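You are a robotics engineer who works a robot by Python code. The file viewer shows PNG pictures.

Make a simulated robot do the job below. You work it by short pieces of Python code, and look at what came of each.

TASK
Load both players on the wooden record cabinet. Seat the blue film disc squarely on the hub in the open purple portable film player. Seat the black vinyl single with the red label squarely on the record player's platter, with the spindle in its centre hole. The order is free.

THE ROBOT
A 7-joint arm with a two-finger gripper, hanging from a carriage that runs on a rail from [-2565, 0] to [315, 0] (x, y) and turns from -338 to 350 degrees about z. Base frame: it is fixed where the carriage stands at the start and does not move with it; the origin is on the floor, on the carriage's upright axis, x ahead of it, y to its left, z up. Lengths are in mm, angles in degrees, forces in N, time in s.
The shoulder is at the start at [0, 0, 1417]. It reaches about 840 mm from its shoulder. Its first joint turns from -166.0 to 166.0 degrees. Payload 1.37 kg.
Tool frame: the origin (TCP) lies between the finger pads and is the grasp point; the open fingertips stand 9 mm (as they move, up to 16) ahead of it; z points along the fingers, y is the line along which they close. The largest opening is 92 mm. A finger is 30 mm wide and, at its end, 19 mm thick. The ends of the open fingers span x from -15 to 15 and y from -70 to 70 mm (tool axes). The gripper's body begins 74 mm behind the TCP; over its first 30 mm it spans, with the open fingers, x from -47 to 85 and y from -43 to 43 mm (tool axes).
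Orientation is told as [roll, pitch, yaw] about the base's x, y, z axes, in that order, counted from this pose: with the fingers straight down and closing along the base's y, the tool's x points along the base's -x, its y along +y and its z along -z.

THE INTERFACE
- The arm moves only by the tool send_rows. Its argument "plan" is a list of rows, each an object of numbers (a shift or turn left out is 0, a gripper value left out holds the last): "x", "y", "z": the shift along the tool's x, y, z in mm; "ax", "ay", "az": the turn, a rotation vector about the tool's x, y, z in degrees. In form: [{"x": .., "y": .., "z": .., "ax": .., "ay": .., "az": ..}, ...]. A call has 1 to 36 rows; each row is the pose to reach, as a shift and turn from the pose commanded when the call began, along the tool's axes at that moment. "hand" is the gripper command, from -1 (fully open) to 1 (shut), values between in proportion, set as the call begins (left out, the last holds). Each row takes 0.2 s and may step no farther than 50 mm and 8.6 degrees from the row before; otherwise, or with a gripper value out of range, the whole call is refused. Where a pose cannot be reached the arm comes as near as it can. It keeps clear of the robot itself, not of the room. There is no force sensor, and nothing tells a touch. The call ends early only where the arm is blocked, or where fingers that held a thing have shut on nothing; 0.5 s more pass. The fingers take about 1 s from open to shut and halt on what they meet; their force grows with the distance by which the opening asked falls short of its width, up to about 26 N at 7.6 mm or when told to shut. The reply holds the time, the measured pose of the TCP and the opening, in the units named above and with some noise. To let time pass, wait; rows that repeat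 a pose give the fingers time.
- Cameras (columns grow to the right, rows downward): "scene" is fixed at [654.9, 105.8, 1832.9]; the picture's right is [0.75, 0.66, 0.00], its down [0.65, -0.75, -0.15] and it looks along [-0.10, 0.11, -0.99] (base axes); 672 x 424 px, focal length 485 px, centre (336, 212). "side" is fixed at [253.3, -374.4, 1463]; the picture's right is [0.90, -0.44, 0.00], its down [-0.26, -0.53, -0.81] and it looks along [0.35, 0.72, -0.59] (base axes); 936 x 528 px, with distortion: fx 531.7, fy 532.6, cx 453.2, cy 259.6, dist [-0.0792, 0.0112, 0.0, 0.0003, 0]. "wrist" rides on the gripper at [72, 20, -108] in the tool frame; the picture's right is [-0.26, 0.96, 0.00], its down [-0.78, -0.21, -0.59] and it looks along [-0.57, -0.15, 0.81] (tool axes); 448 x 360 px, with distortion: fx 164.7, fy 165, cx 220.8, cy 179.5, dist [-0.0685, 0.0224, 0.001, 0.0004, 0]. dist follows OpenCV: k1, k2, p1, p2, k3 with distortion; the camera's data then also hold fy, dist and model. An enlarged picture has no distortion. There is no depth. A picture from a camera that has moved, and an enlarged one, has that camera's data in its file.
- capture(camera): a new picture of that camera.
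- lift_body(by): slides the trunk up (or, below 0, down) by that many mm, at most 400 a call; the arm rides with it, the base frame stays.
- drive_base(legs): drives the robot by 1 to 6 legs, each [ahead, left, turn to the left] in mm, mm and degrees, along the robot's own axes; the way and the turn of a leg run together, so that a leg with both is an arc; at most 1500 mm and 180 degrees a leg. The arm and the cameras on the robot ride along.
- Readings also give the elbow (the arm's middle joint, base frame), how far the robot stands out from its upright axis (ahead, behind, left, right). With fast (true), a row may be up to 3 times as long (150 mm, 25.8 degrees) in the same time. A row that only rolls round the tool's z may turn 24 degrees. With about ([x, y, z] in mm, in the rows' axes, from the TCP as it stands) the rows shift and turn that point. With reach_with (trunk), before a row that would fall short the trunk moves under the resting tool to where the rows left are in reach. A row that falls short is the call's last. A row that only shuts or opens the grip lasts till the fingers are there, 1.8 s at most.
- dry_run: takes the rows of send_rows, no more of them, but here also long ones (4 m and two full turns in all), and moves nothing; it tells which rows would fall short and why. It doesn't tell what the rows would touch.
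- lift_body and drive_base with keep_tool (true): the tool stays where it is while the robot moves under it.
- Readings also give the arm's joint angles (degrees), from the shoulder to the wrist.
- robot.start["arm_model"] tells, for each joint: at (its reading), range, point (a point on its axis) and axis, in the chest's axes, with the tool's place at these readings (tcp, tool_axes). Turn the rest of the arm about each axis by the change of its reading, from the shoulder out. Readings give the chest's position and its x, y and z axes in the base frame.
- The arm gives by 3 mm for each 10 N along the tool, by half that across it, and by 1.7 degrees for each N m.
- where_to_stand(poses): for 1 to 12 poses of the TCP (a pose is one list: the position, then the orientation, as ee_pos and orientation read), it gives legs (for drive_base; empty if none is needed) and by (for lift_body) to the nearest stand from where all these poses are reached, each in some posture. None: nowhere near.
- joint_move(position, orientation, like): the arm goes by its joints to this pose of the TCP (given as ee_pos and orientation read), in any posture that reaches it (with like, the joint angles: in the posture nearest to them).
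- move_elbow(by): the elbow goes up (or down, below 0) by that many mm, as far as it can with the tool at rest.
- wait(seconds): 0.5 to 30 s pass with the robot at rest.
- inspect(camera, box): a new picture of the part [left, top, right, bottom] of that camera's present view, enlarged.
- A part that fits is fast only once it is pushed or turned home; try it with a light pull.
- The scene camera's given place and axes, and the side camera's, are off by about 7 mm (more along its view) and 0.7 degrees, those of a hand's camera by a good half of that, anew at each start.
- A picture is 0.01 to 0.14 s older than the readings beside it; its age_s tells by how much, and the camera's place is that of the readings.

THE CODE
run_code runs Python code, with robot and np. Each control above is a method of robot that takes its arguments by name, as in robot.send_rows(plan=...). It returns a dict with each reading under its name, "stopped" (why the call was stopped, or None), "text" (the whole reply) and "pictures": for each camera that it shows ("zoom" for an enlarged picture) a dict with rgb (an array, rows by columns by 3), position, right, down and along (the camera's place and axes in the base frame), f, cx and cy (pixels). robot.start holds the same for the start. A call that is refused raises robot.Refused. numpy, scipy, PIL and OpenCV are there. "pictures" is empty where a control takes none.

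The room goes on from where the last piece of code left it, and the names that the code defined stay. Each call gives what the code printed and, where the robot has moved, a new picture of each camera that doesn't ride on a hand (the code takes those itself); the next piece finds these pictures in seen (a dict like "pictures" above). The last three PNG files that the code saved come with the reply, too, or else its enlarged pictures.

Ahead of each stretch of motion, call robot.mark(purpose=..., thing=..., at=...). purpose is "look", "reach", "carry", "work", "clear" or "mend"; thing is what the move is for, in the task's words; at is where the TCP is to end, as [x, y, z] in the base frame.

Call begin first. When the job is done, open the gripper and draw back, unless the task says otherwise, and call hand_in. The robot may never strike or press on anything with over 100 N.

Request:
begin()

```text
The code runs in /workdir/runs/start0.
t: 0.0
ee_pos: [359.3, 203.4, 1140.2]
orientation: [0.1, 0.0, -0.1]
width: 91.7
joint angles: [-37.9, -11.3, 91.2, 35.3, 0.0, -115.2, 37.9]
elbow: [102.0, 80.0, 1272.3]
trunk travel left (down, up): [-456.0, 204.0]
robot x, y, heading: [-1.0, -3.5, -0.0]
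stands out: [406.0, 99.0, 301.0, 94.0]
chest position: [-0.8, -0.5, 1417.1]
chest axes: [[1.0, 0.0, 0.0], [0.0, 1.0, 0.0], [0.0, 0.0, 1.0]]
at 0 s; pictures: scene, side
```

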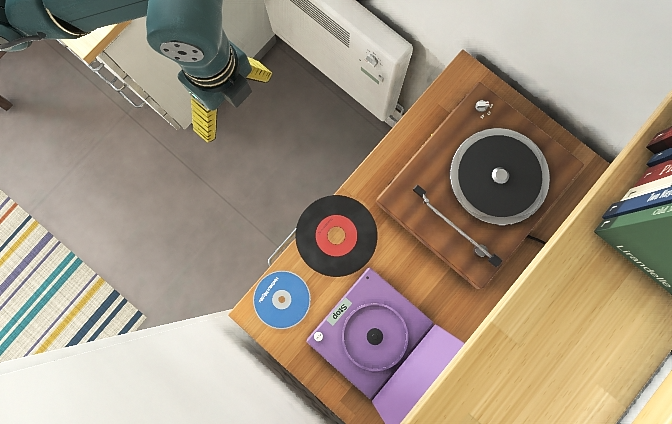

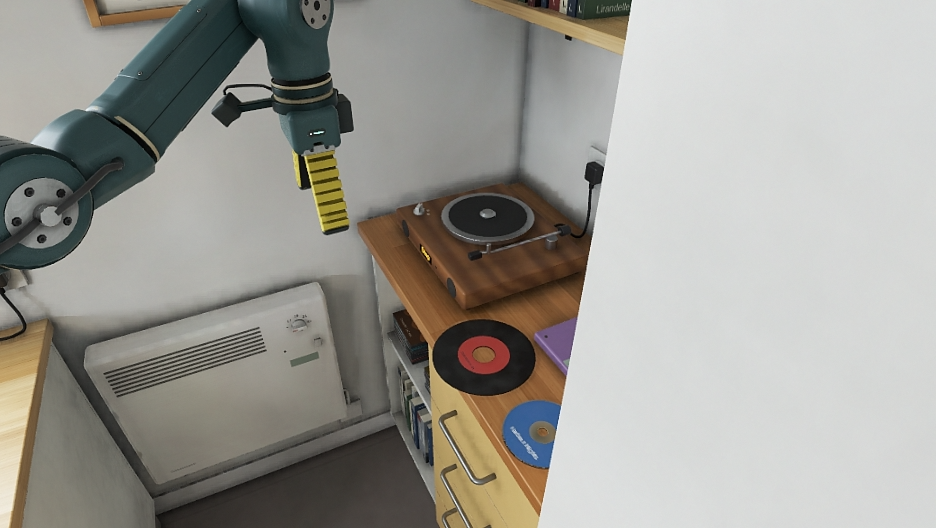

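```python
import json
print(robot.start['text'] if 'text' in robot.start else '')
print(robot.start.keys())
print(robot.start['arm_model'])
from PIL import Image
def save(p,name): Image.fromarray(np.asarray(p['rgb']).astype(np.uint8)).save(name)
z1=robot.inspect(camera='scene',box=[220,180,400,340]); save(z1['pictures']['zoom'],'z1.png')
z2=robot.inspect(camera='scene',box=[290,255,480,424]); save(z2['pictures']['zoom'],'z2.png')
z3=robot.inspect(camera='side',box=[410,300,600,490]); save(z3['pictures']['zoom'],'z3.png')
for k,v in z1['pictures']['zoom'].items():
    print(k, v if k!='rgb' else v.shape)
```

```text
t: 0.0
ee_pos: [359.3, 203.4, 1140.2]
orientation: [0.1, 0.0, -0.1]
width: 91.7
joint angles: [-37.9, -11.3, 91.2, 35.3, 0.0, -115.2, 37.9]
elbow: [102.0, 80.0, 1272.3]
trunk travel left (down, up): [-456.0, 204.0]
robot x, y, heading: [-1.0, -3.5, -0.0]
stands out: [406.0, 99.0, 301.0, 94.0]
chest position: [-0.8, -0.5, 1417.1]
chest axes: [[1.0, 0.0, 0.0], [0.0, 1.0, 0.0], [0.0, 0.0, 1.0]]
dict_keys(['stopped', 'text', 't', 'ee_pos', 'orientation', 'width', 'joint angles', 'elbow', 'trunk travel left (down, up)', 'robot x, y, heading', 'stands out', 'chest position', 'chest axes', 'pictures', 'arm_model'])
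{'at': [-37.88, -11.32, 91.2, 35.3, 0.0, -115.16, 37.89], 'range': [[-164.0, 164.0], [-66.0, 124.0], [-26.0, 95.0], [2.0, 147.0], [-164.0, 164.0], [-115.0, 115.0], [-172.0, 172.0]], 'point': [[0.0, 0.0, 98.3], [0.0, 0.0, 0.0], [-24.2, -18.8, -152.8], [101.8, 79.2, -145.7], [180.2, 140.2, -137.8], [358.7, 202.6, -53.6], [358.7, 202.6, -123.6]], 'axis': [[0.0, 0.0, -1.0], [0.6141, -0.7893, 0.0], [0.6141, -0.7893, 0.0], [0.6141, -0.7893, 0.0], [0.7143, 0.5558, 0.4253], [0.614, -0.7893, 0.0001], [0.0001, 0.0, -1.0]], 'slides': [False, False, False, False, False, False, False], 'tcp': [358.7, 202.6, -276.6], 'tool_axes': [[-1.0, 0.0001, -0.0001], [0.0001, 1.0, 0.0], [0.0001, 0.0, -1.0]]}
position [ 654.9  105.8 1832.9]
right [0.754  0.6569 0.    ]
down [ 0.6495 -0.7454 -0.1503]
along [-0.0987  0.1133 -0.9886]
f 1284.5
cx 404.9
cy 84.8
age_s 0.083
rgb (424, 672, 3)
at 0 s; pictures: z1.png, z2.png, z3.png
```

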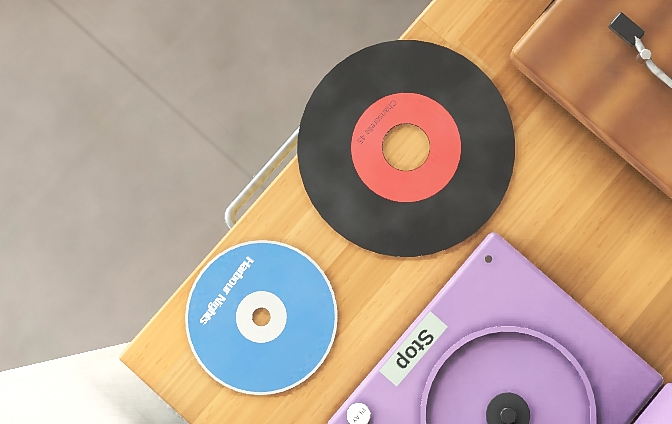

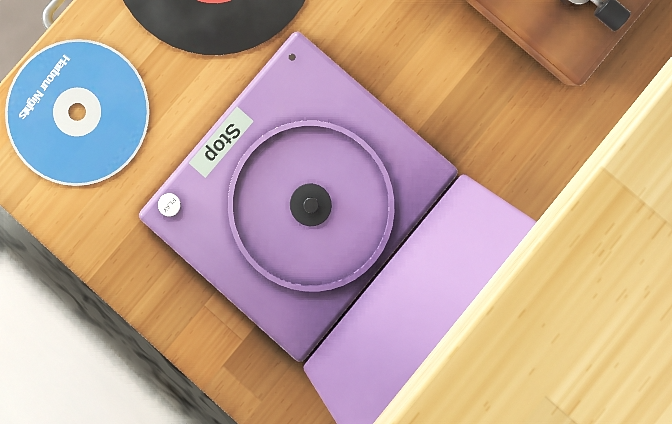

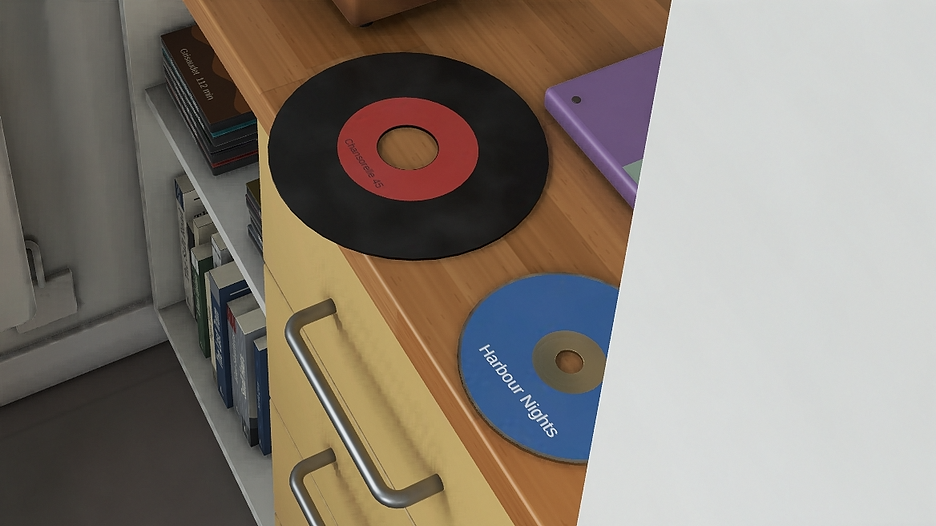

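```python
z4=robot.inspect(camera='scene',box=[370,70,600,300]); save(z4['pictures']['zoom'],'z4.png')
z5=robot.inspect(camera='side',box=[380,170,600,320]); save(z5['pictures']['zoom'],'z5.png')
w0=robot.capture(camera='wrist'); 
Image.fromarray(w0['pictures']['wrist']['rgb']).resize((1344,1080),Image.LANCZOS).save('w0.png')
for c in ['scene','side']:
  for k,v in robot.start['pictures'][c].items():
    print(c,k, v if k!='rgb' else v.shape)
for k,v in w0['pictures']['wrist'].items():
    print(k, v if k!='rgb' else v.shape)
```

```text
scene position [ 654.9  105.8 1832.9]
scene right [0.754  0.6569 0.    ]
scene down [ 0.6495 -0.7454 -0.1503]
scene along [-0.0987  0.1133 -0.9886]
scene f 484.7
scene cx 336.0
scene cy 212.0
scene age_s 0.083
scene rgb (424, 672, 3)
side position [ 253.3 -374.4 1463. ]
side right [ 0.8986 -0.4387  0.    ]
side down [-0.2596 -0.5317 -0.8061]
side along [ 0.3537  0.7244 -0.5917]
side f 531.7
side cx 453.2
side cy 259.6
side fy 532.6
side dist [-0.0792  0.0112  0.      0.0003  0.    ]
side model radial
side age_s 0.085
side rgb (528, 936, 3)
position [ 286.5  223.  1249.1]
right [ 2.622e-01  9.650e-01 -5.000e-04]
down [ 0.78   -0.2116  0.5889]
along [ 0.5682 -0.1547 -0.8082]
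f 164.7
cx 220.8
cy 179.5
fy 165.0
dist [-0.0685  0.0224  0.001   0.0004  0.    ]
model radial
age_s 0.051
rgb (360, 448, 3)
at 0 s; pictures: z4.png, z5.png, w0.png
```

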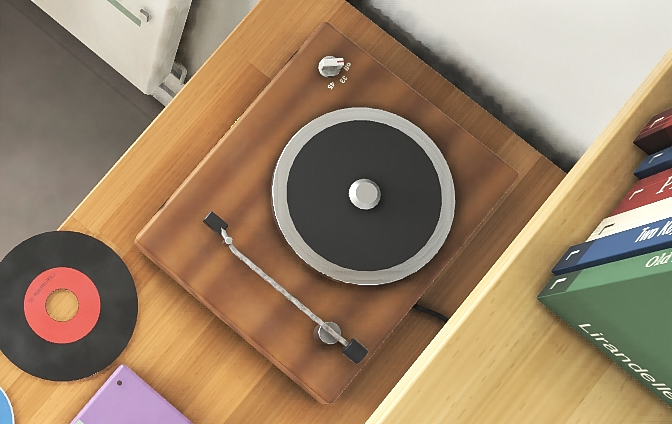

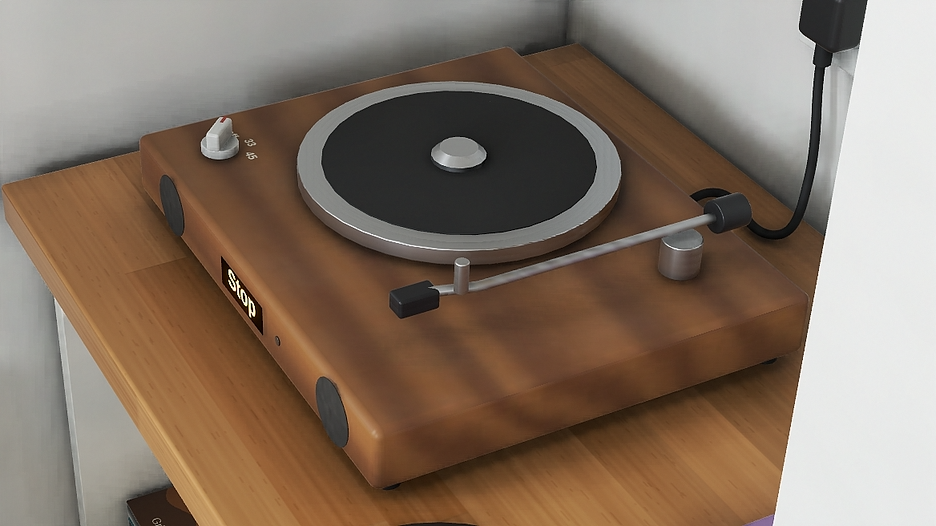

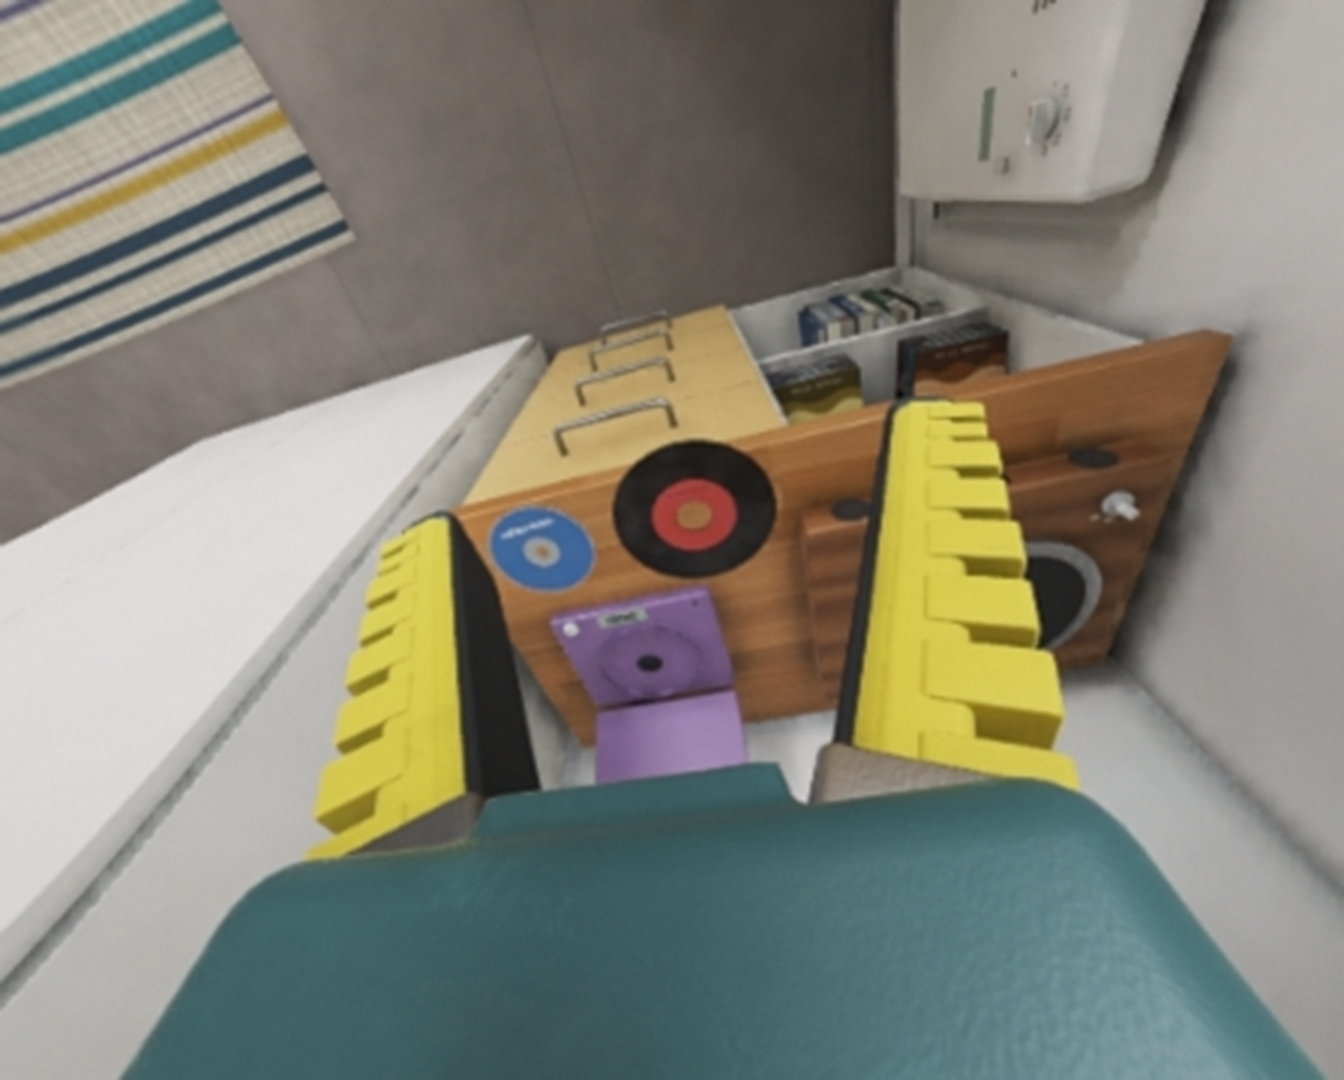

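```python
import cv2, scipy
from scipy.optimize import least_squares
from scipy.spatial.transform import Rotation as Rot
np.set_printoptions(precision=2,suppress=True,linewidth=160)
def zoom(cam,cx,cy,k=6,name=None):
    W,H={'scene':(672,424),'side':(936,528),'wrist':(448,360)}[cam]
    w,h=W/k,H/k
    l=min(max(cx-w/2,0),W-w); t=min(max(cy-h/2,0),H-h)
    p=robot.inspect(camera=cam,box=[int(round(l)),int(round(t)),int(round(l+w)),int(round(t+h))])['pictures']['zoom']
    if name: save(p,name)
    return p
def ray(p,u,v):
    fx=p['f']; fy=p.get('fy',fx)
    if p.get('dist') is not None:
        K=np.array([[fx,0,p['cx']],[0,fy,p['cy']],[0,0,1.]])
        x,y=cv2.undistortPointsIter(np.array([[[u,v]]],float),K,np.array(p['dist'],float),None,None,(3,100,1e-9))[0,0]
    else: x,y=(u-p['cx'])/fx,(v-p['cy'])/fy
    d=np.array(p['right'])*x+np.array(p['down'])*y+np.array(p['along'])
    return np.array(p['position'],float),d/np.linalg.norm(d)
def onz(p,u,v,z):
    o,d=ray(p,u,v); return o+d*(z-o[2])/d[2]
def tri(*obs):
    A=np.zeros((3,3));b=np.zeros(3);rs=[ray(*o) for o in obs]
    for o,d in rs:
        M=np.eye(3)-np.outer(d,d);A+=M;b+=M@o
    X=np.linalg.solve(A,b)
    return X,[round(float(np.linalg.norm(np.cross(X-o,d))),1) for o,d in rs]
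def proj(p,X):
    X=np.atleast_2d(X)-np.array(p['position'])
    x=X@np.array(p['right']);y=X@np.array(p['down']);z=X@np.array(p['along'])
    x=x/z;y=y/z
    if p.get('dist') is not None:
        k1,k2,p1,p2,k3=p['dist'];r2=x*x+y*y;s=1+k1*r2+k2*r2*r2+k3*r2**3
        x,y=x*s+2*p1*x*y+p2*(r2+2*x*x),y*s+p1*(r2+2*y*y)+2*p2*x*y
    return np.stack([p['f']*x+p['cx'],p.get('fy',p['f'])*y+p['cy']],1)
S0=robot.start['pictures']['scene'];D0=robot.start['pictures']['side'];W0=w0['pictures']['wrist']
Z1=z1['pictures']['zoom'];Z2=z2['pictures']['zoom'];Z3=z3['pictures']['zoom'];Z4=z4['pictures']['zoom'];Z5=z5['pictures']['zoom']
print('vinyl',tri((Z1,406,147),(Z3,408,148)),tri((Z1,406,147),(Z3,408,148),(W0,693/3,514/3)))
print('dvd',tri((Z1,261.5,317),(Z3,569.5,361)),tri((Z1,261.5,317),(Z3,569.5,361),(W0,542/3,551/3)))
print('spindle top',tri((Z4,366,192),(Z5,459,146)))
print('led',tri((Z1,488,259),(Z3,576,99)))
print('corner',tri((S0,463,49),(Z5,3,185)))
a=zoom('scene',375,337,6,'a.png')
b=zoom('wrist',216,218,4,'b.png')
c=zoom('side',488,214,6,'c.png')
print(b['rgb'].shape)
```

```text
vinyl (array([585.68, 187.13, 779.89]), [1.5, 1.5]) (array([584.76, 181.43, 788.62]), [5.9, 2.5, 5.0])
dvd (array([588.46,   6.39, 780.42]), [1.8, 1.8]) (array([586.29,   1.46, 792.54]), [7.4, 3.1, 5.8])
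spindle top (array([764.2 , 501.17, 853.7 ]), [1.7, 1.7])
led (array([695.13, 160.85, 799.79]), [1.5, 1.5])
corner (array([521.46, 710.16, 773.36]), [1.8, 1.8])
(358, 448, 3)
at 0 s; pictures: a.png, b.png, c.png
```

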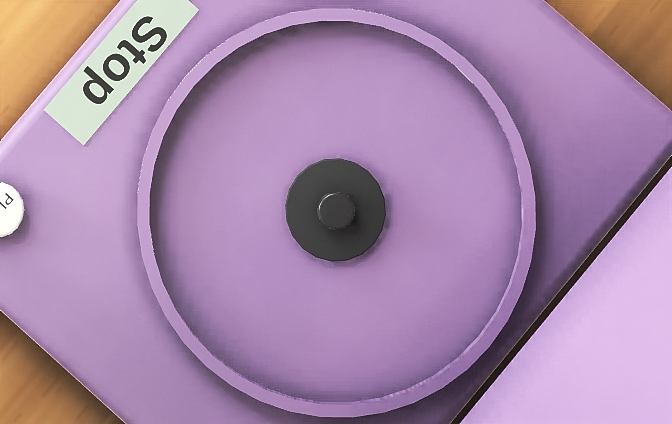

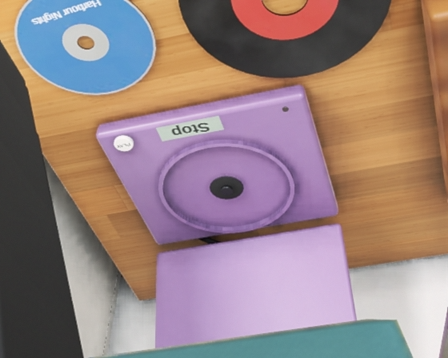

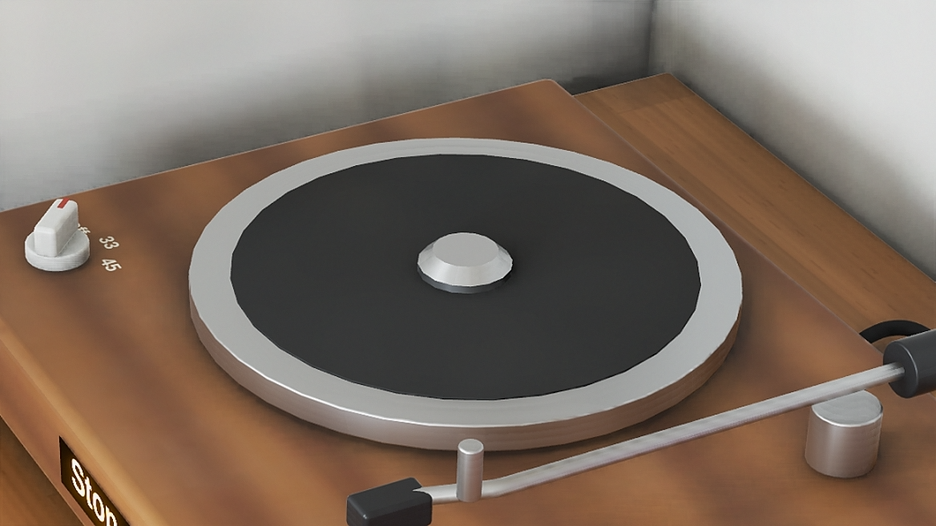

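```python
A=a;B=b;C=c
for z in (780,):
    print('vinyl dia',np.linalg.norm(onz(Z1,298,148,z)-onz(Z1,515,148,z)),'hole',np.linalg.norm(onz(Z1,382,148,z)-onz(Z1,430,148,z)))
    print('dvd dia',np.linalg.norm(onz(Z1,185.5,317,z)-onz(Z1,338,317,z)))
    print('edge',onz(Z1,119,358,z),onz(Z1,297,153,z),onz(Z1,434,0,z),onz(S0,463,49,z))
    print('right edge',onz(Z1,186,424,z))
    print('back',onz(Z5,580,43,z))
print('well in',np.linalg.norm(onz(A,150,210,808)-onz(A,523,210,808)),'out',np.linalg.norm(onz(A,137,210,808)-onz(A,536,210,808)))
print('hub base',np.linalg.norm(onz(A,286,210,808)-onz(A,386,210,808)),'hub',np.linalg.norm(onz(A,318,210,808)-onz(A,356,210,808)), onz(A,336,210,805))
print('player corners',[onz(Z2,*q,800) for q in [(297,31),(138,214),(303,364),(459,175)]])
print('platter',np.linalg.norm(onz(Z4,273,196,845)-onz(Z4,455,196,845)),np.linalg.norm(onz(Z4,287,196,845)-onz(Z4,441,196,845)))
print('tt corners',[onz(Z4,*q,830) for q in [(326,21),(135,241),(328,405),(520,171)]])
print('handle',tri((Z1,227,217),(Z3,390,498)))
print('headshell',tri((Z4,214,222),(Z5,414,292)),'post',tri((Z4,228,240),(Z5,461,261)),'knob',tri((Z4,331,65),(Z5,220,122)))
g1=zoom('side',300,150,3,'g1.png')
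g2=zoom('scene',220,90,3.5,'g2.png')
g3=zoom('wrist',212,172,4,'g3.png')
```

```text
vinyl dia 178.5923545000574 hole 39.50429961291593
dvd dia 123.06508190537882
edge [522.45 -91.72 780.  ] [520.14 125.39 780.  ] [520.96 296.64 780.  ] [520.7  707.52 780.  ]
right edge [597.89 -94.36 780.  ]
back [987.03 699.56 780.  ]
well in 127.95733742776072 out 136.87661563988334
hub base 34.30491620047208 hub 13.035868156179275 [783.99  80.23 805.  ]
player corners [array([683.15, 181.26, 800.  ]), array([681.68, -19.32, 800.  ]), array([861.17, -19.88, 800.  ]), array([861.62, 179.19, 800.  ])]
platter 205.83404923871555 174.16727243275923
tt corners [array([601.61, 643.96, 830.  ]), array([602.34, 293.97, 830.  ]), array([883.09, 293.87, 830.  ]), array([884.  , 648.03, 830.  ])]
handle (array([497.28,  40.88, 658.89]), [2.2, 2.2])
headshell (array([657.28, 360.25, 863.96]), [1.5, 1.5]) post (array([680.9 , 349.88, 884.05]), [1.1, 1.1]) knob (array([640.47, 592.93, 854.37]), [0.1, 0.1])
at 0 s; pictures: g1.png, g2.png, g3.png
```

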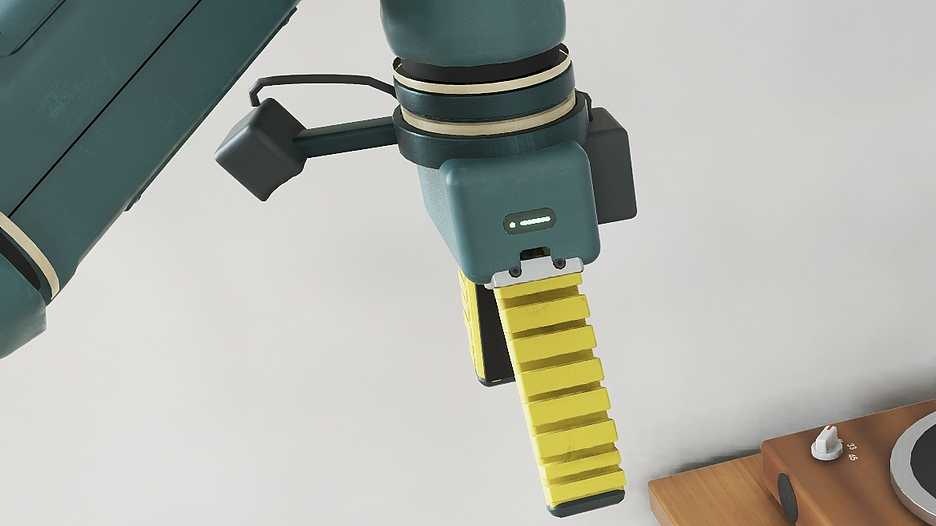

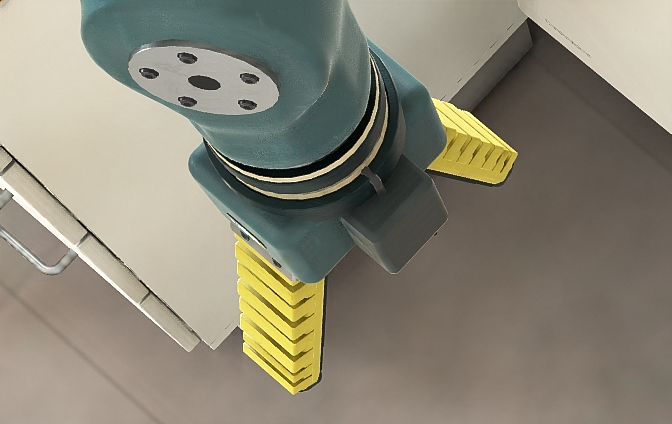

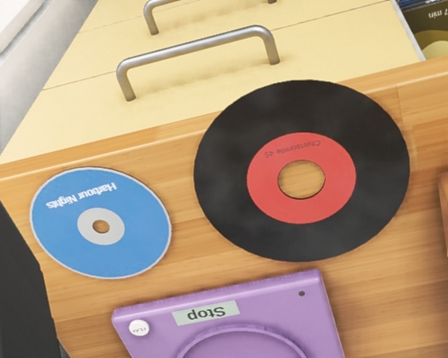

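```python
from scipy.ndimage import map_coordinates, gaussian_filter
def ell_pts(e,n=120):
    (cx,cy),(w,h),an=e; t=np.linspace(0,2*np.pi,n,endpoint=False); an=np.radians(an)
    R=np.array([[np.cos(an),-np.sin(an)],[np.sin(an),np.cos(an)]])
    P=np.stack([w/2*np.cos(t),h/2*np.sin(t)],1)@R.T+[cx,cy]
    N=np.stack([h*np.cos(t),w*np.sin(t)],1)@R.T; N/=np.linalg.norm(N,axis=1)[:,None]
    return P,N
def edge_search(p,P,N,rng,thr=4,outer=False):
    im=gaussian_filter(p['rgb'].astype(float),(0.7,0.7,0)); H,W=im.shape[:2]
    s=np.arange(-rng,rng+.01,0.25); out=[]
    for q,n in zip(P,N):
        L=q+s[:,None]*n
        if L.min()<1 or L[:,0].max()>W-2 or L[:,1].max()>H-2: continue
        v=np.stack([map_coordinates(im[...,k],[L[:,1]-.5,L[:,0]-.5],order=1) for k in range(3)],1)
        g=np.linalg.norm(v[4:]-v[:-4],axis=1); i=int(g.argmax())
        if outer:
            pk=[j for j in range(1,len(g)-1) if g[j]>=g[j-1] and g[j]>=g[j+1] and g[j]>0.45*g.max()]
            if pk: i=pk[-1]
        if g[i]<thr or i==0 or i==len(g)-1: continue
        lo,hi=max(i-3,0),min(i+4,len(g)); ww=g[lo:hi]-g[lo:hi].min()+1e-9
        out.append(q+n*(ww@s[2:-2][lo:hi]/ww.sum()))
    return np.array(out)
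def ell_res(e,Q):
    (cx,cy),(w,h),an=e; an=np.radians(an)
    R=np.array([[np.cos(an),-np.sin(an)],[np.sin(an),np.cos(an)]]);L=(Q-[cx,cy])@R
    r=np.hypot(L[:,0]/(w/2),L[:,1]/(h/2)); return (r-1)/r*np.linalg.norm(L,axis=1)
def fit_ell(p,init,rng=5,mask=None,outer=False):
    e=cv2.fitEllipse(np.array(init,np.float32)) if not isinstance(init,tuple) else init
    for r in (rng,max(2.5,rng/2)):
        P,N=ell_pts(e)
        if mask is not None:
            m=np.array([mask(*q) for q in P]);P,N=P[m],N[m]
        Q=edge_search(p,P,N,r,outer=outer)
        for _ in range(4):
            e=cv2.fitEllipse(Q.astype(np.float32)); d=ell_res(e,Q); Q=Q[np.abs(d)<max(0.4,2.2*d.std())]
    return e,Q
def show(p,Qs,name,k=2):
    im=cv2.resize(np.ascontiguousarray(p['rgb']).astype(np.uint8),None,fx=k,fy=k,interpolation=cv2.INTER_CUBIC)
    cols=[(0,255,0),(255,0,0),(0,255,255),(255,255,0),(255,0,255)]
    for i,Q in enumerate(Qs):
        for q in Q:
            if np.all(np.abs(q)<5000): cv2.circle(im,(int(q[0]*k),int(q[1]*k)),1,cols[i%5],-1)
    Image.fromarray(im).save(name)
G3=g3
E={}
E['sv']=fit_ell(Z1,((406.5,148.5),(217,216),0))
E['sl']=fit_ell(Z1,((406,147),(110,109),0))
E['sd']=fit_ell(Z1,((262,317.5),(153,155),0),3,outer=True)
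E['dv']=fit_ell(Z3,[(268,150),(400,52),(550,160),(420,260),(310,225),(500,80)])
E['dl']=fit_ell(Z3,((408,149),(141,103),3))
E['dd']=fit_ell(Z3,[(458,350),(480,297),(550,273),(600,280),(475,410),(520,448),(580,464)],3,mask=lambda u,v:u<615-(v-285)*0.16-5,outer=True)
E['wv']=fit_ell(G3,[(194,176),(304,80),(410,168),(302,262),(225,110),(380,232)])
E['wl']=fit_ell(G3,((301.5,178),(109,91),-5))
E['wd']=fit_ell(G3,[(30,213),(92,167),(172,230),(112,279),(50,254),(150,188)],4,outer=True)
for k in E: print(k,np.round(E[k][0][0],1),np.round(E[k][0][1],1),len(E[k][1]),ell_res(*E[k]).std().round(2))
show(Z1,[E[k][1] for k in ('sv','sl','sd')],'a.png');show(Z3,[E[k][1] for k in ('dv','dl','dd')],'b.png');show(G3,[E[k][1] for k in ('wv','wl','wd')],'c.png',3)
```

```text
sv [406.2 148.5] [217.  217.8] 118 0.14
sl [406.1 147.5] [109.5 110. ] 120 0.11
sd [261.4 317.6] [151.6 155.1] 120 0.13
dv [408.3 156.4] [208.1 281.7] 117 0.17
dl [407.9 149.2] [103.2 141.3] 120 0.1
dd [569.6 369.7] [186.3 230.8] 50 0.2
wv [301.8 171. ] [182.  216.7] 118 0.14
wl [301.4 178.1] [ 91.1 109.3] 120 0.1
wd [100.4 223.3] [108.9 144.1] 117 0.1
at 0 s; pictures: a.png, b.png, c.png
```

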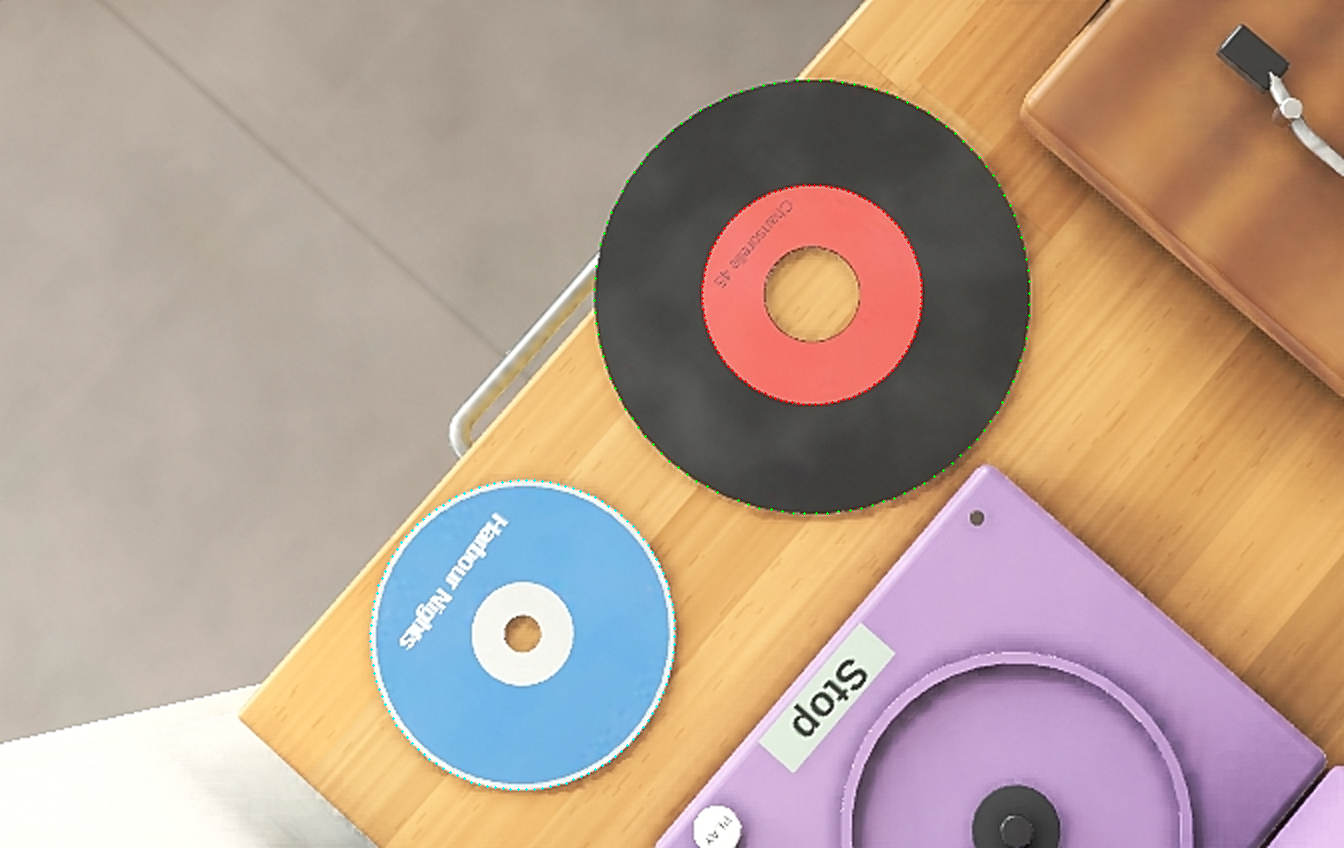

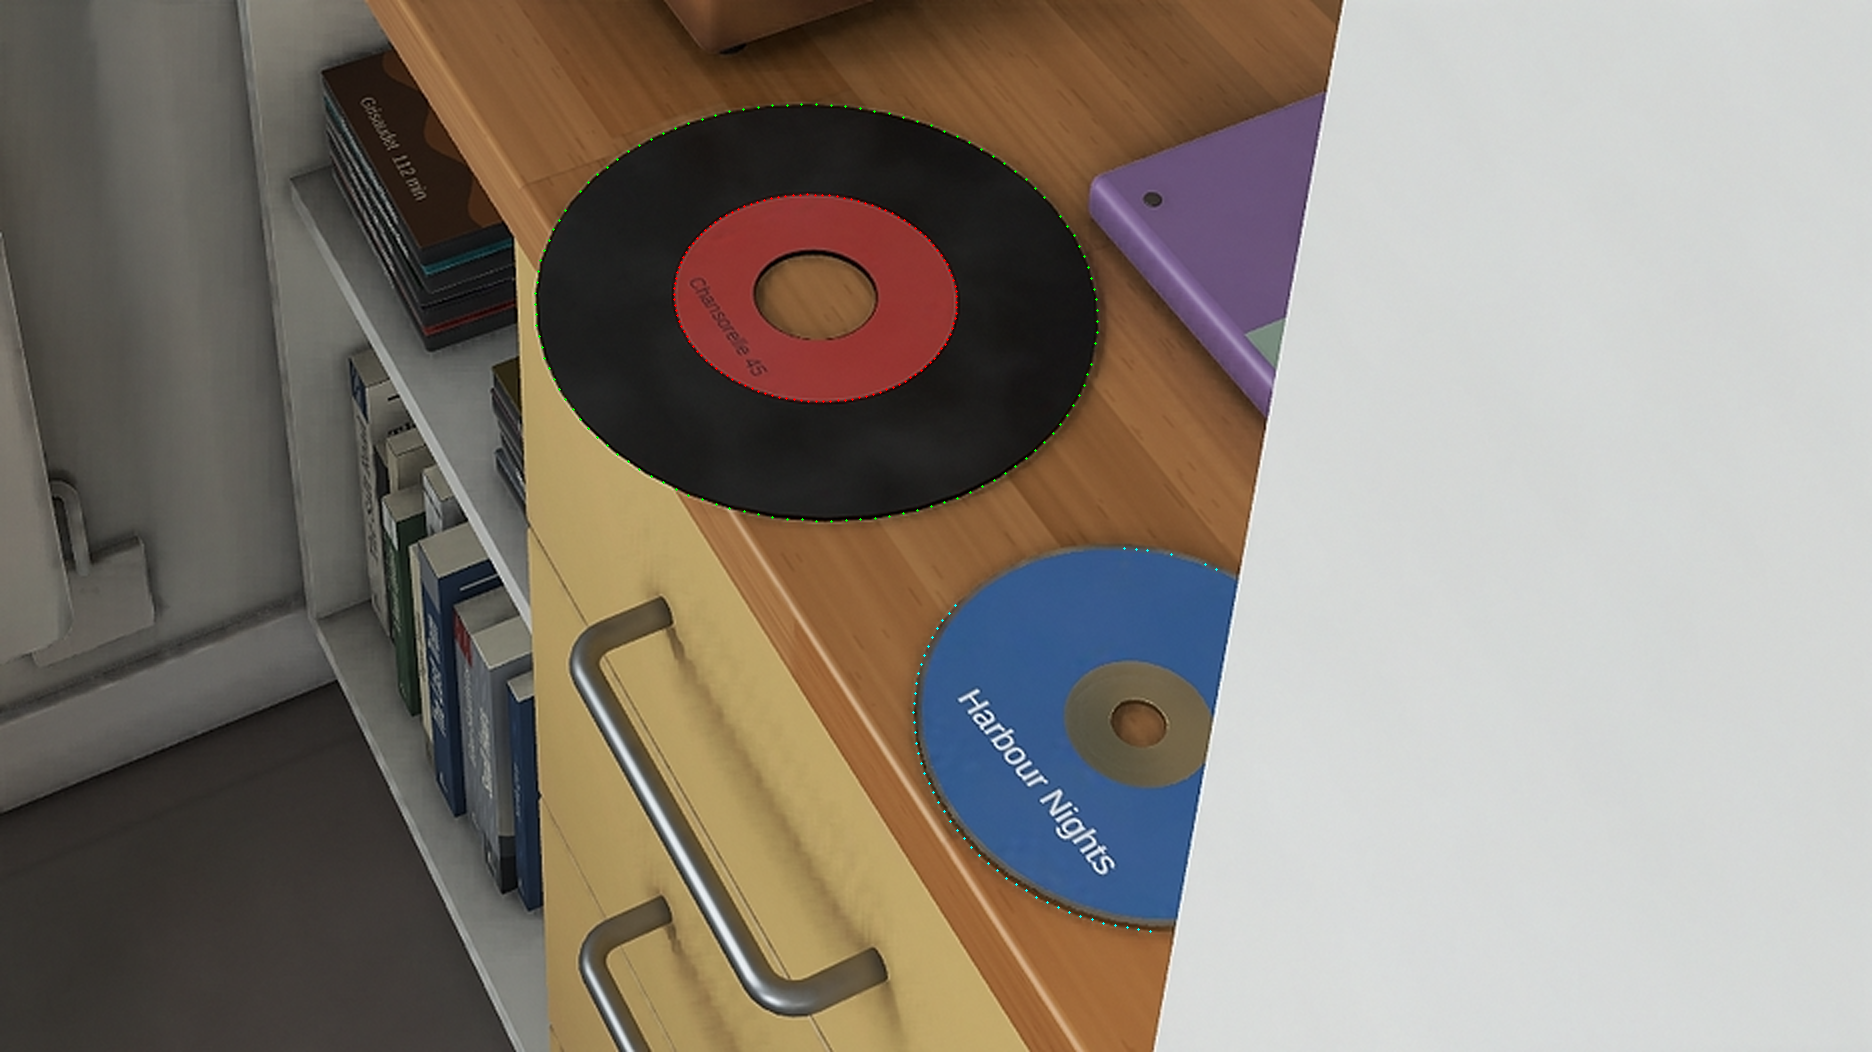

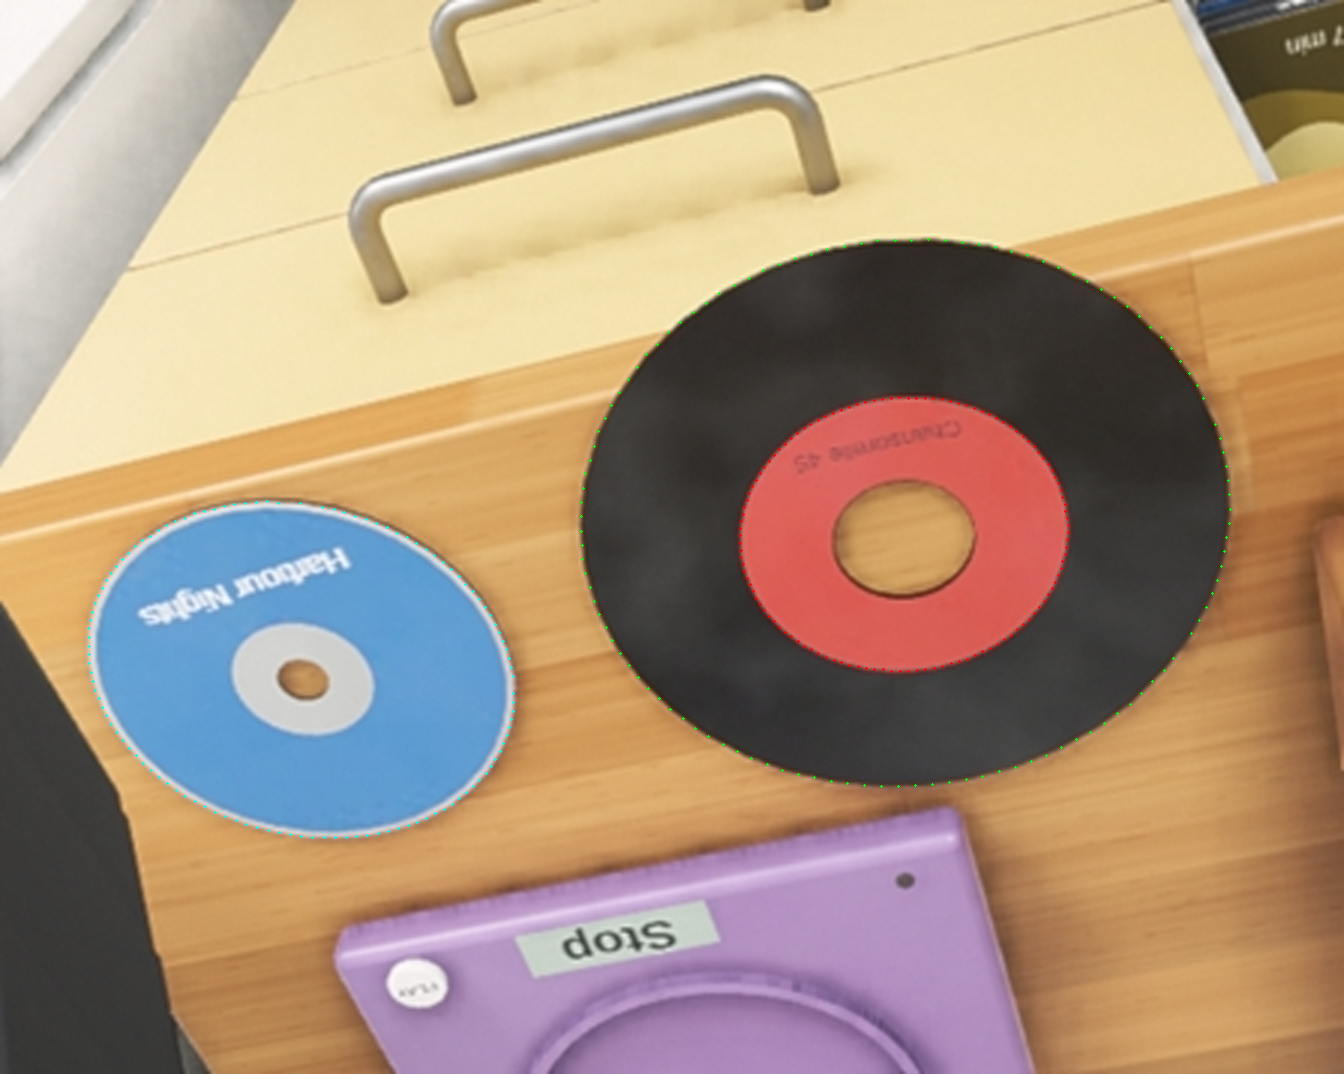

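```python
def big(p,name,k=3):
    Image.fromarray(cv2.resize(np.ascontiguousarray(p['rgb']).astype(np.uint8),None,fx=k,fy=k,interpolation=cv2.INTER_CUBIC)).save(name)
F1=zoom('wrist',145,215,3);F2=zoom('wrist',320,190,2.5);F3=zoom('wrist',360,150,4)
big(F1,'a.png');big(F2,'b.png');big(F3,'c.png')
```

```text
at 0 s; pictures: a.png, b.png, c.png
```

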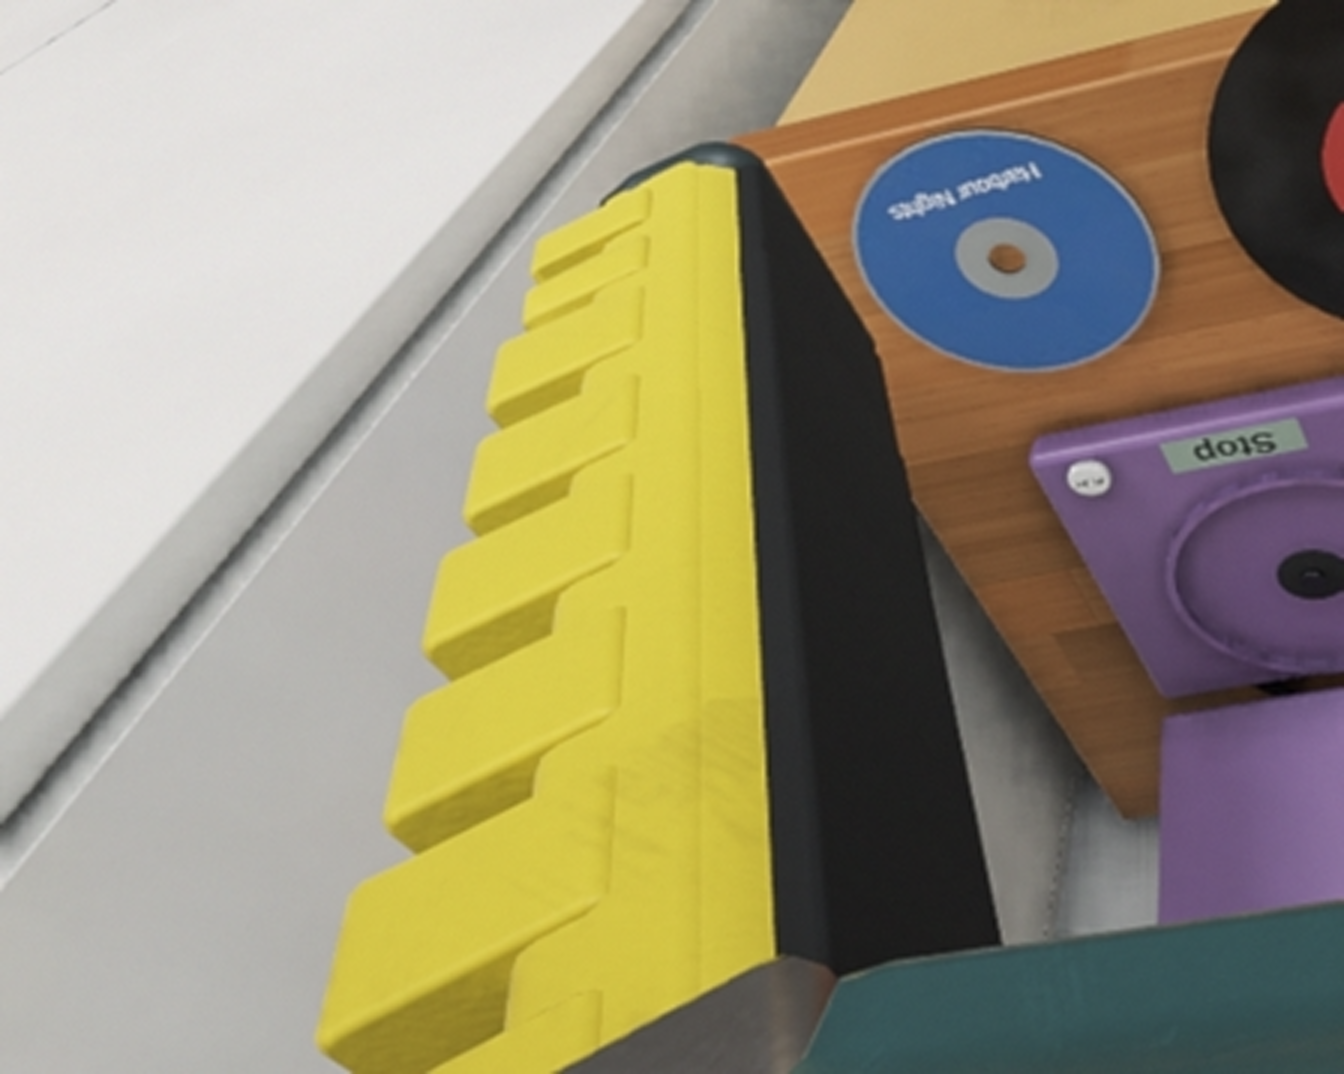

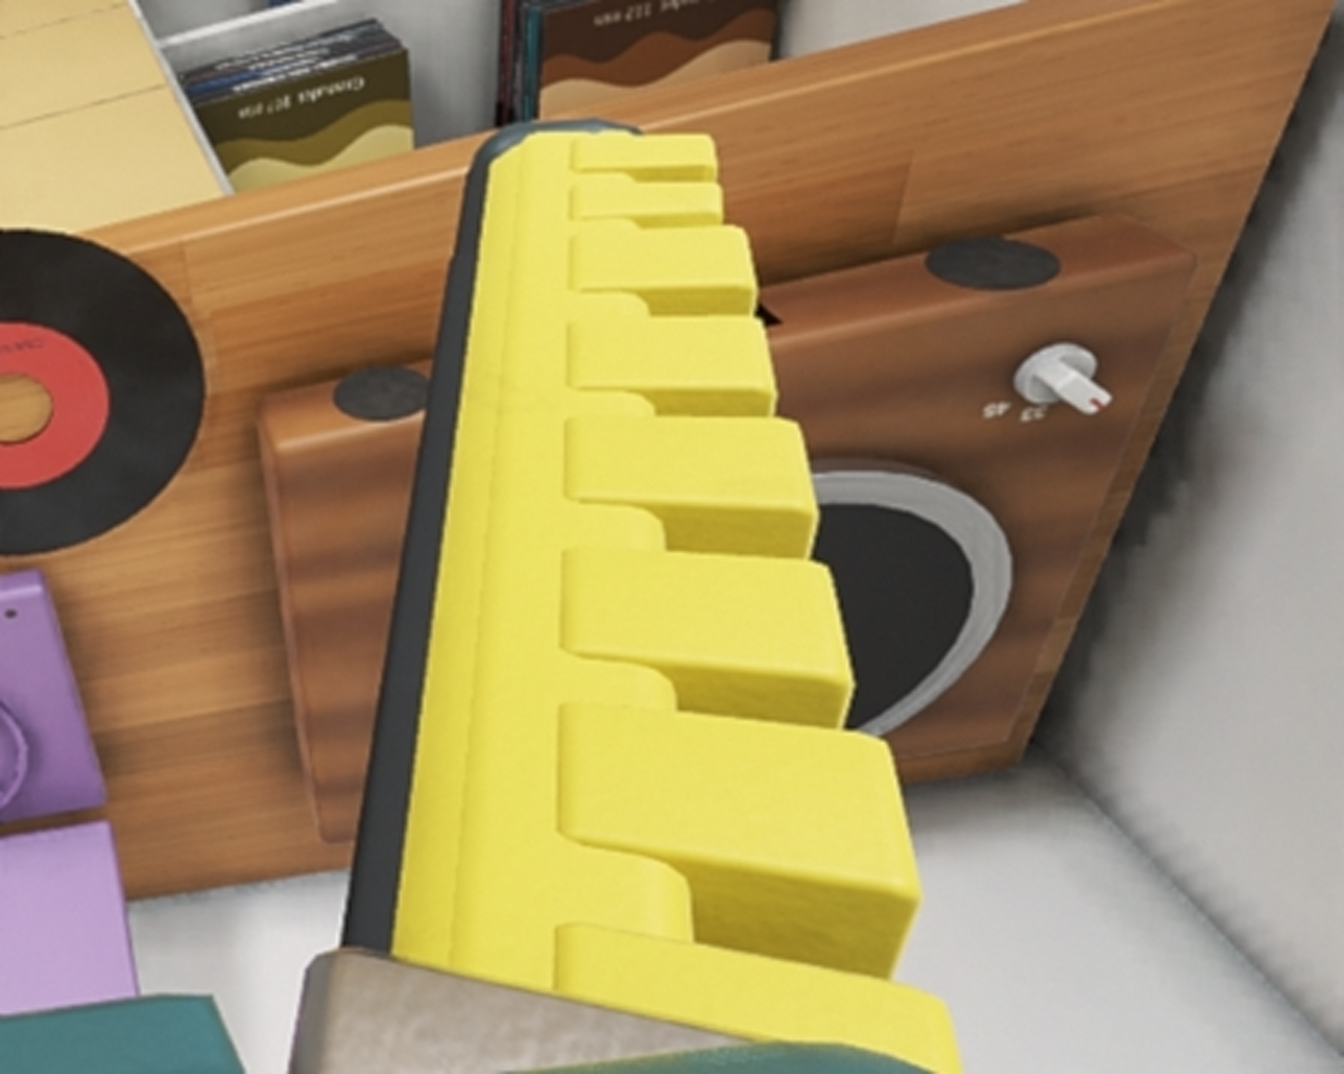

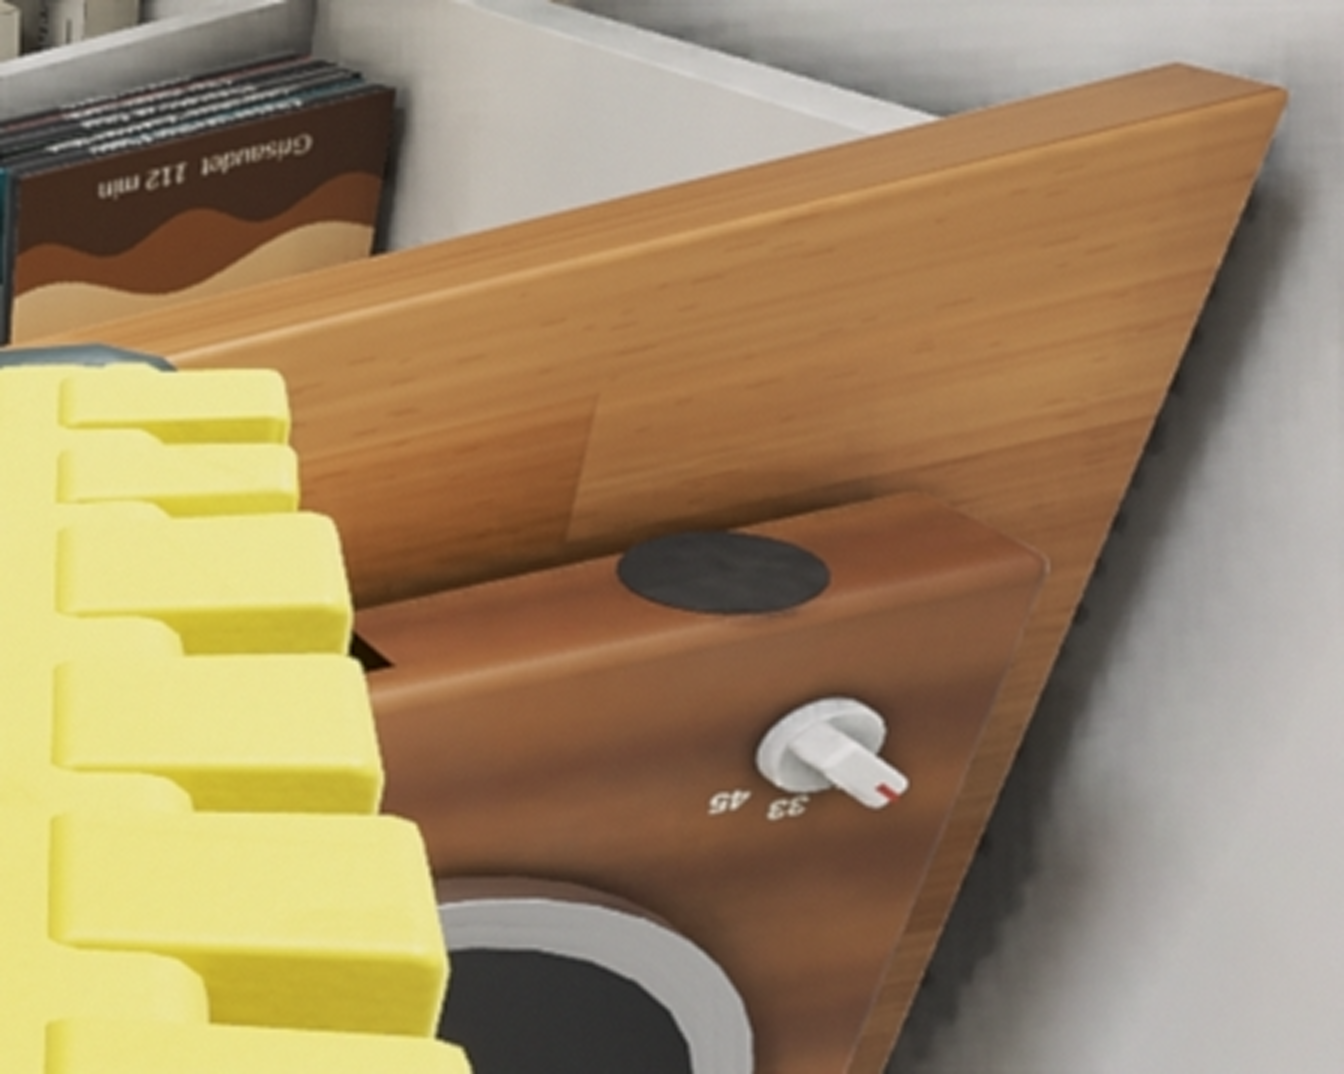

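```python
H1=zoom('scene',228,108,4.6);H2=zoom('side',325,197,6);H3=zoom('scene',500,176,4)
big(H1,'a.png',2);big(H2,'b.png',2);big(H3,'c.png',2)
```

```text
at 0 s; pictures: a.png, b.png, c.png
```

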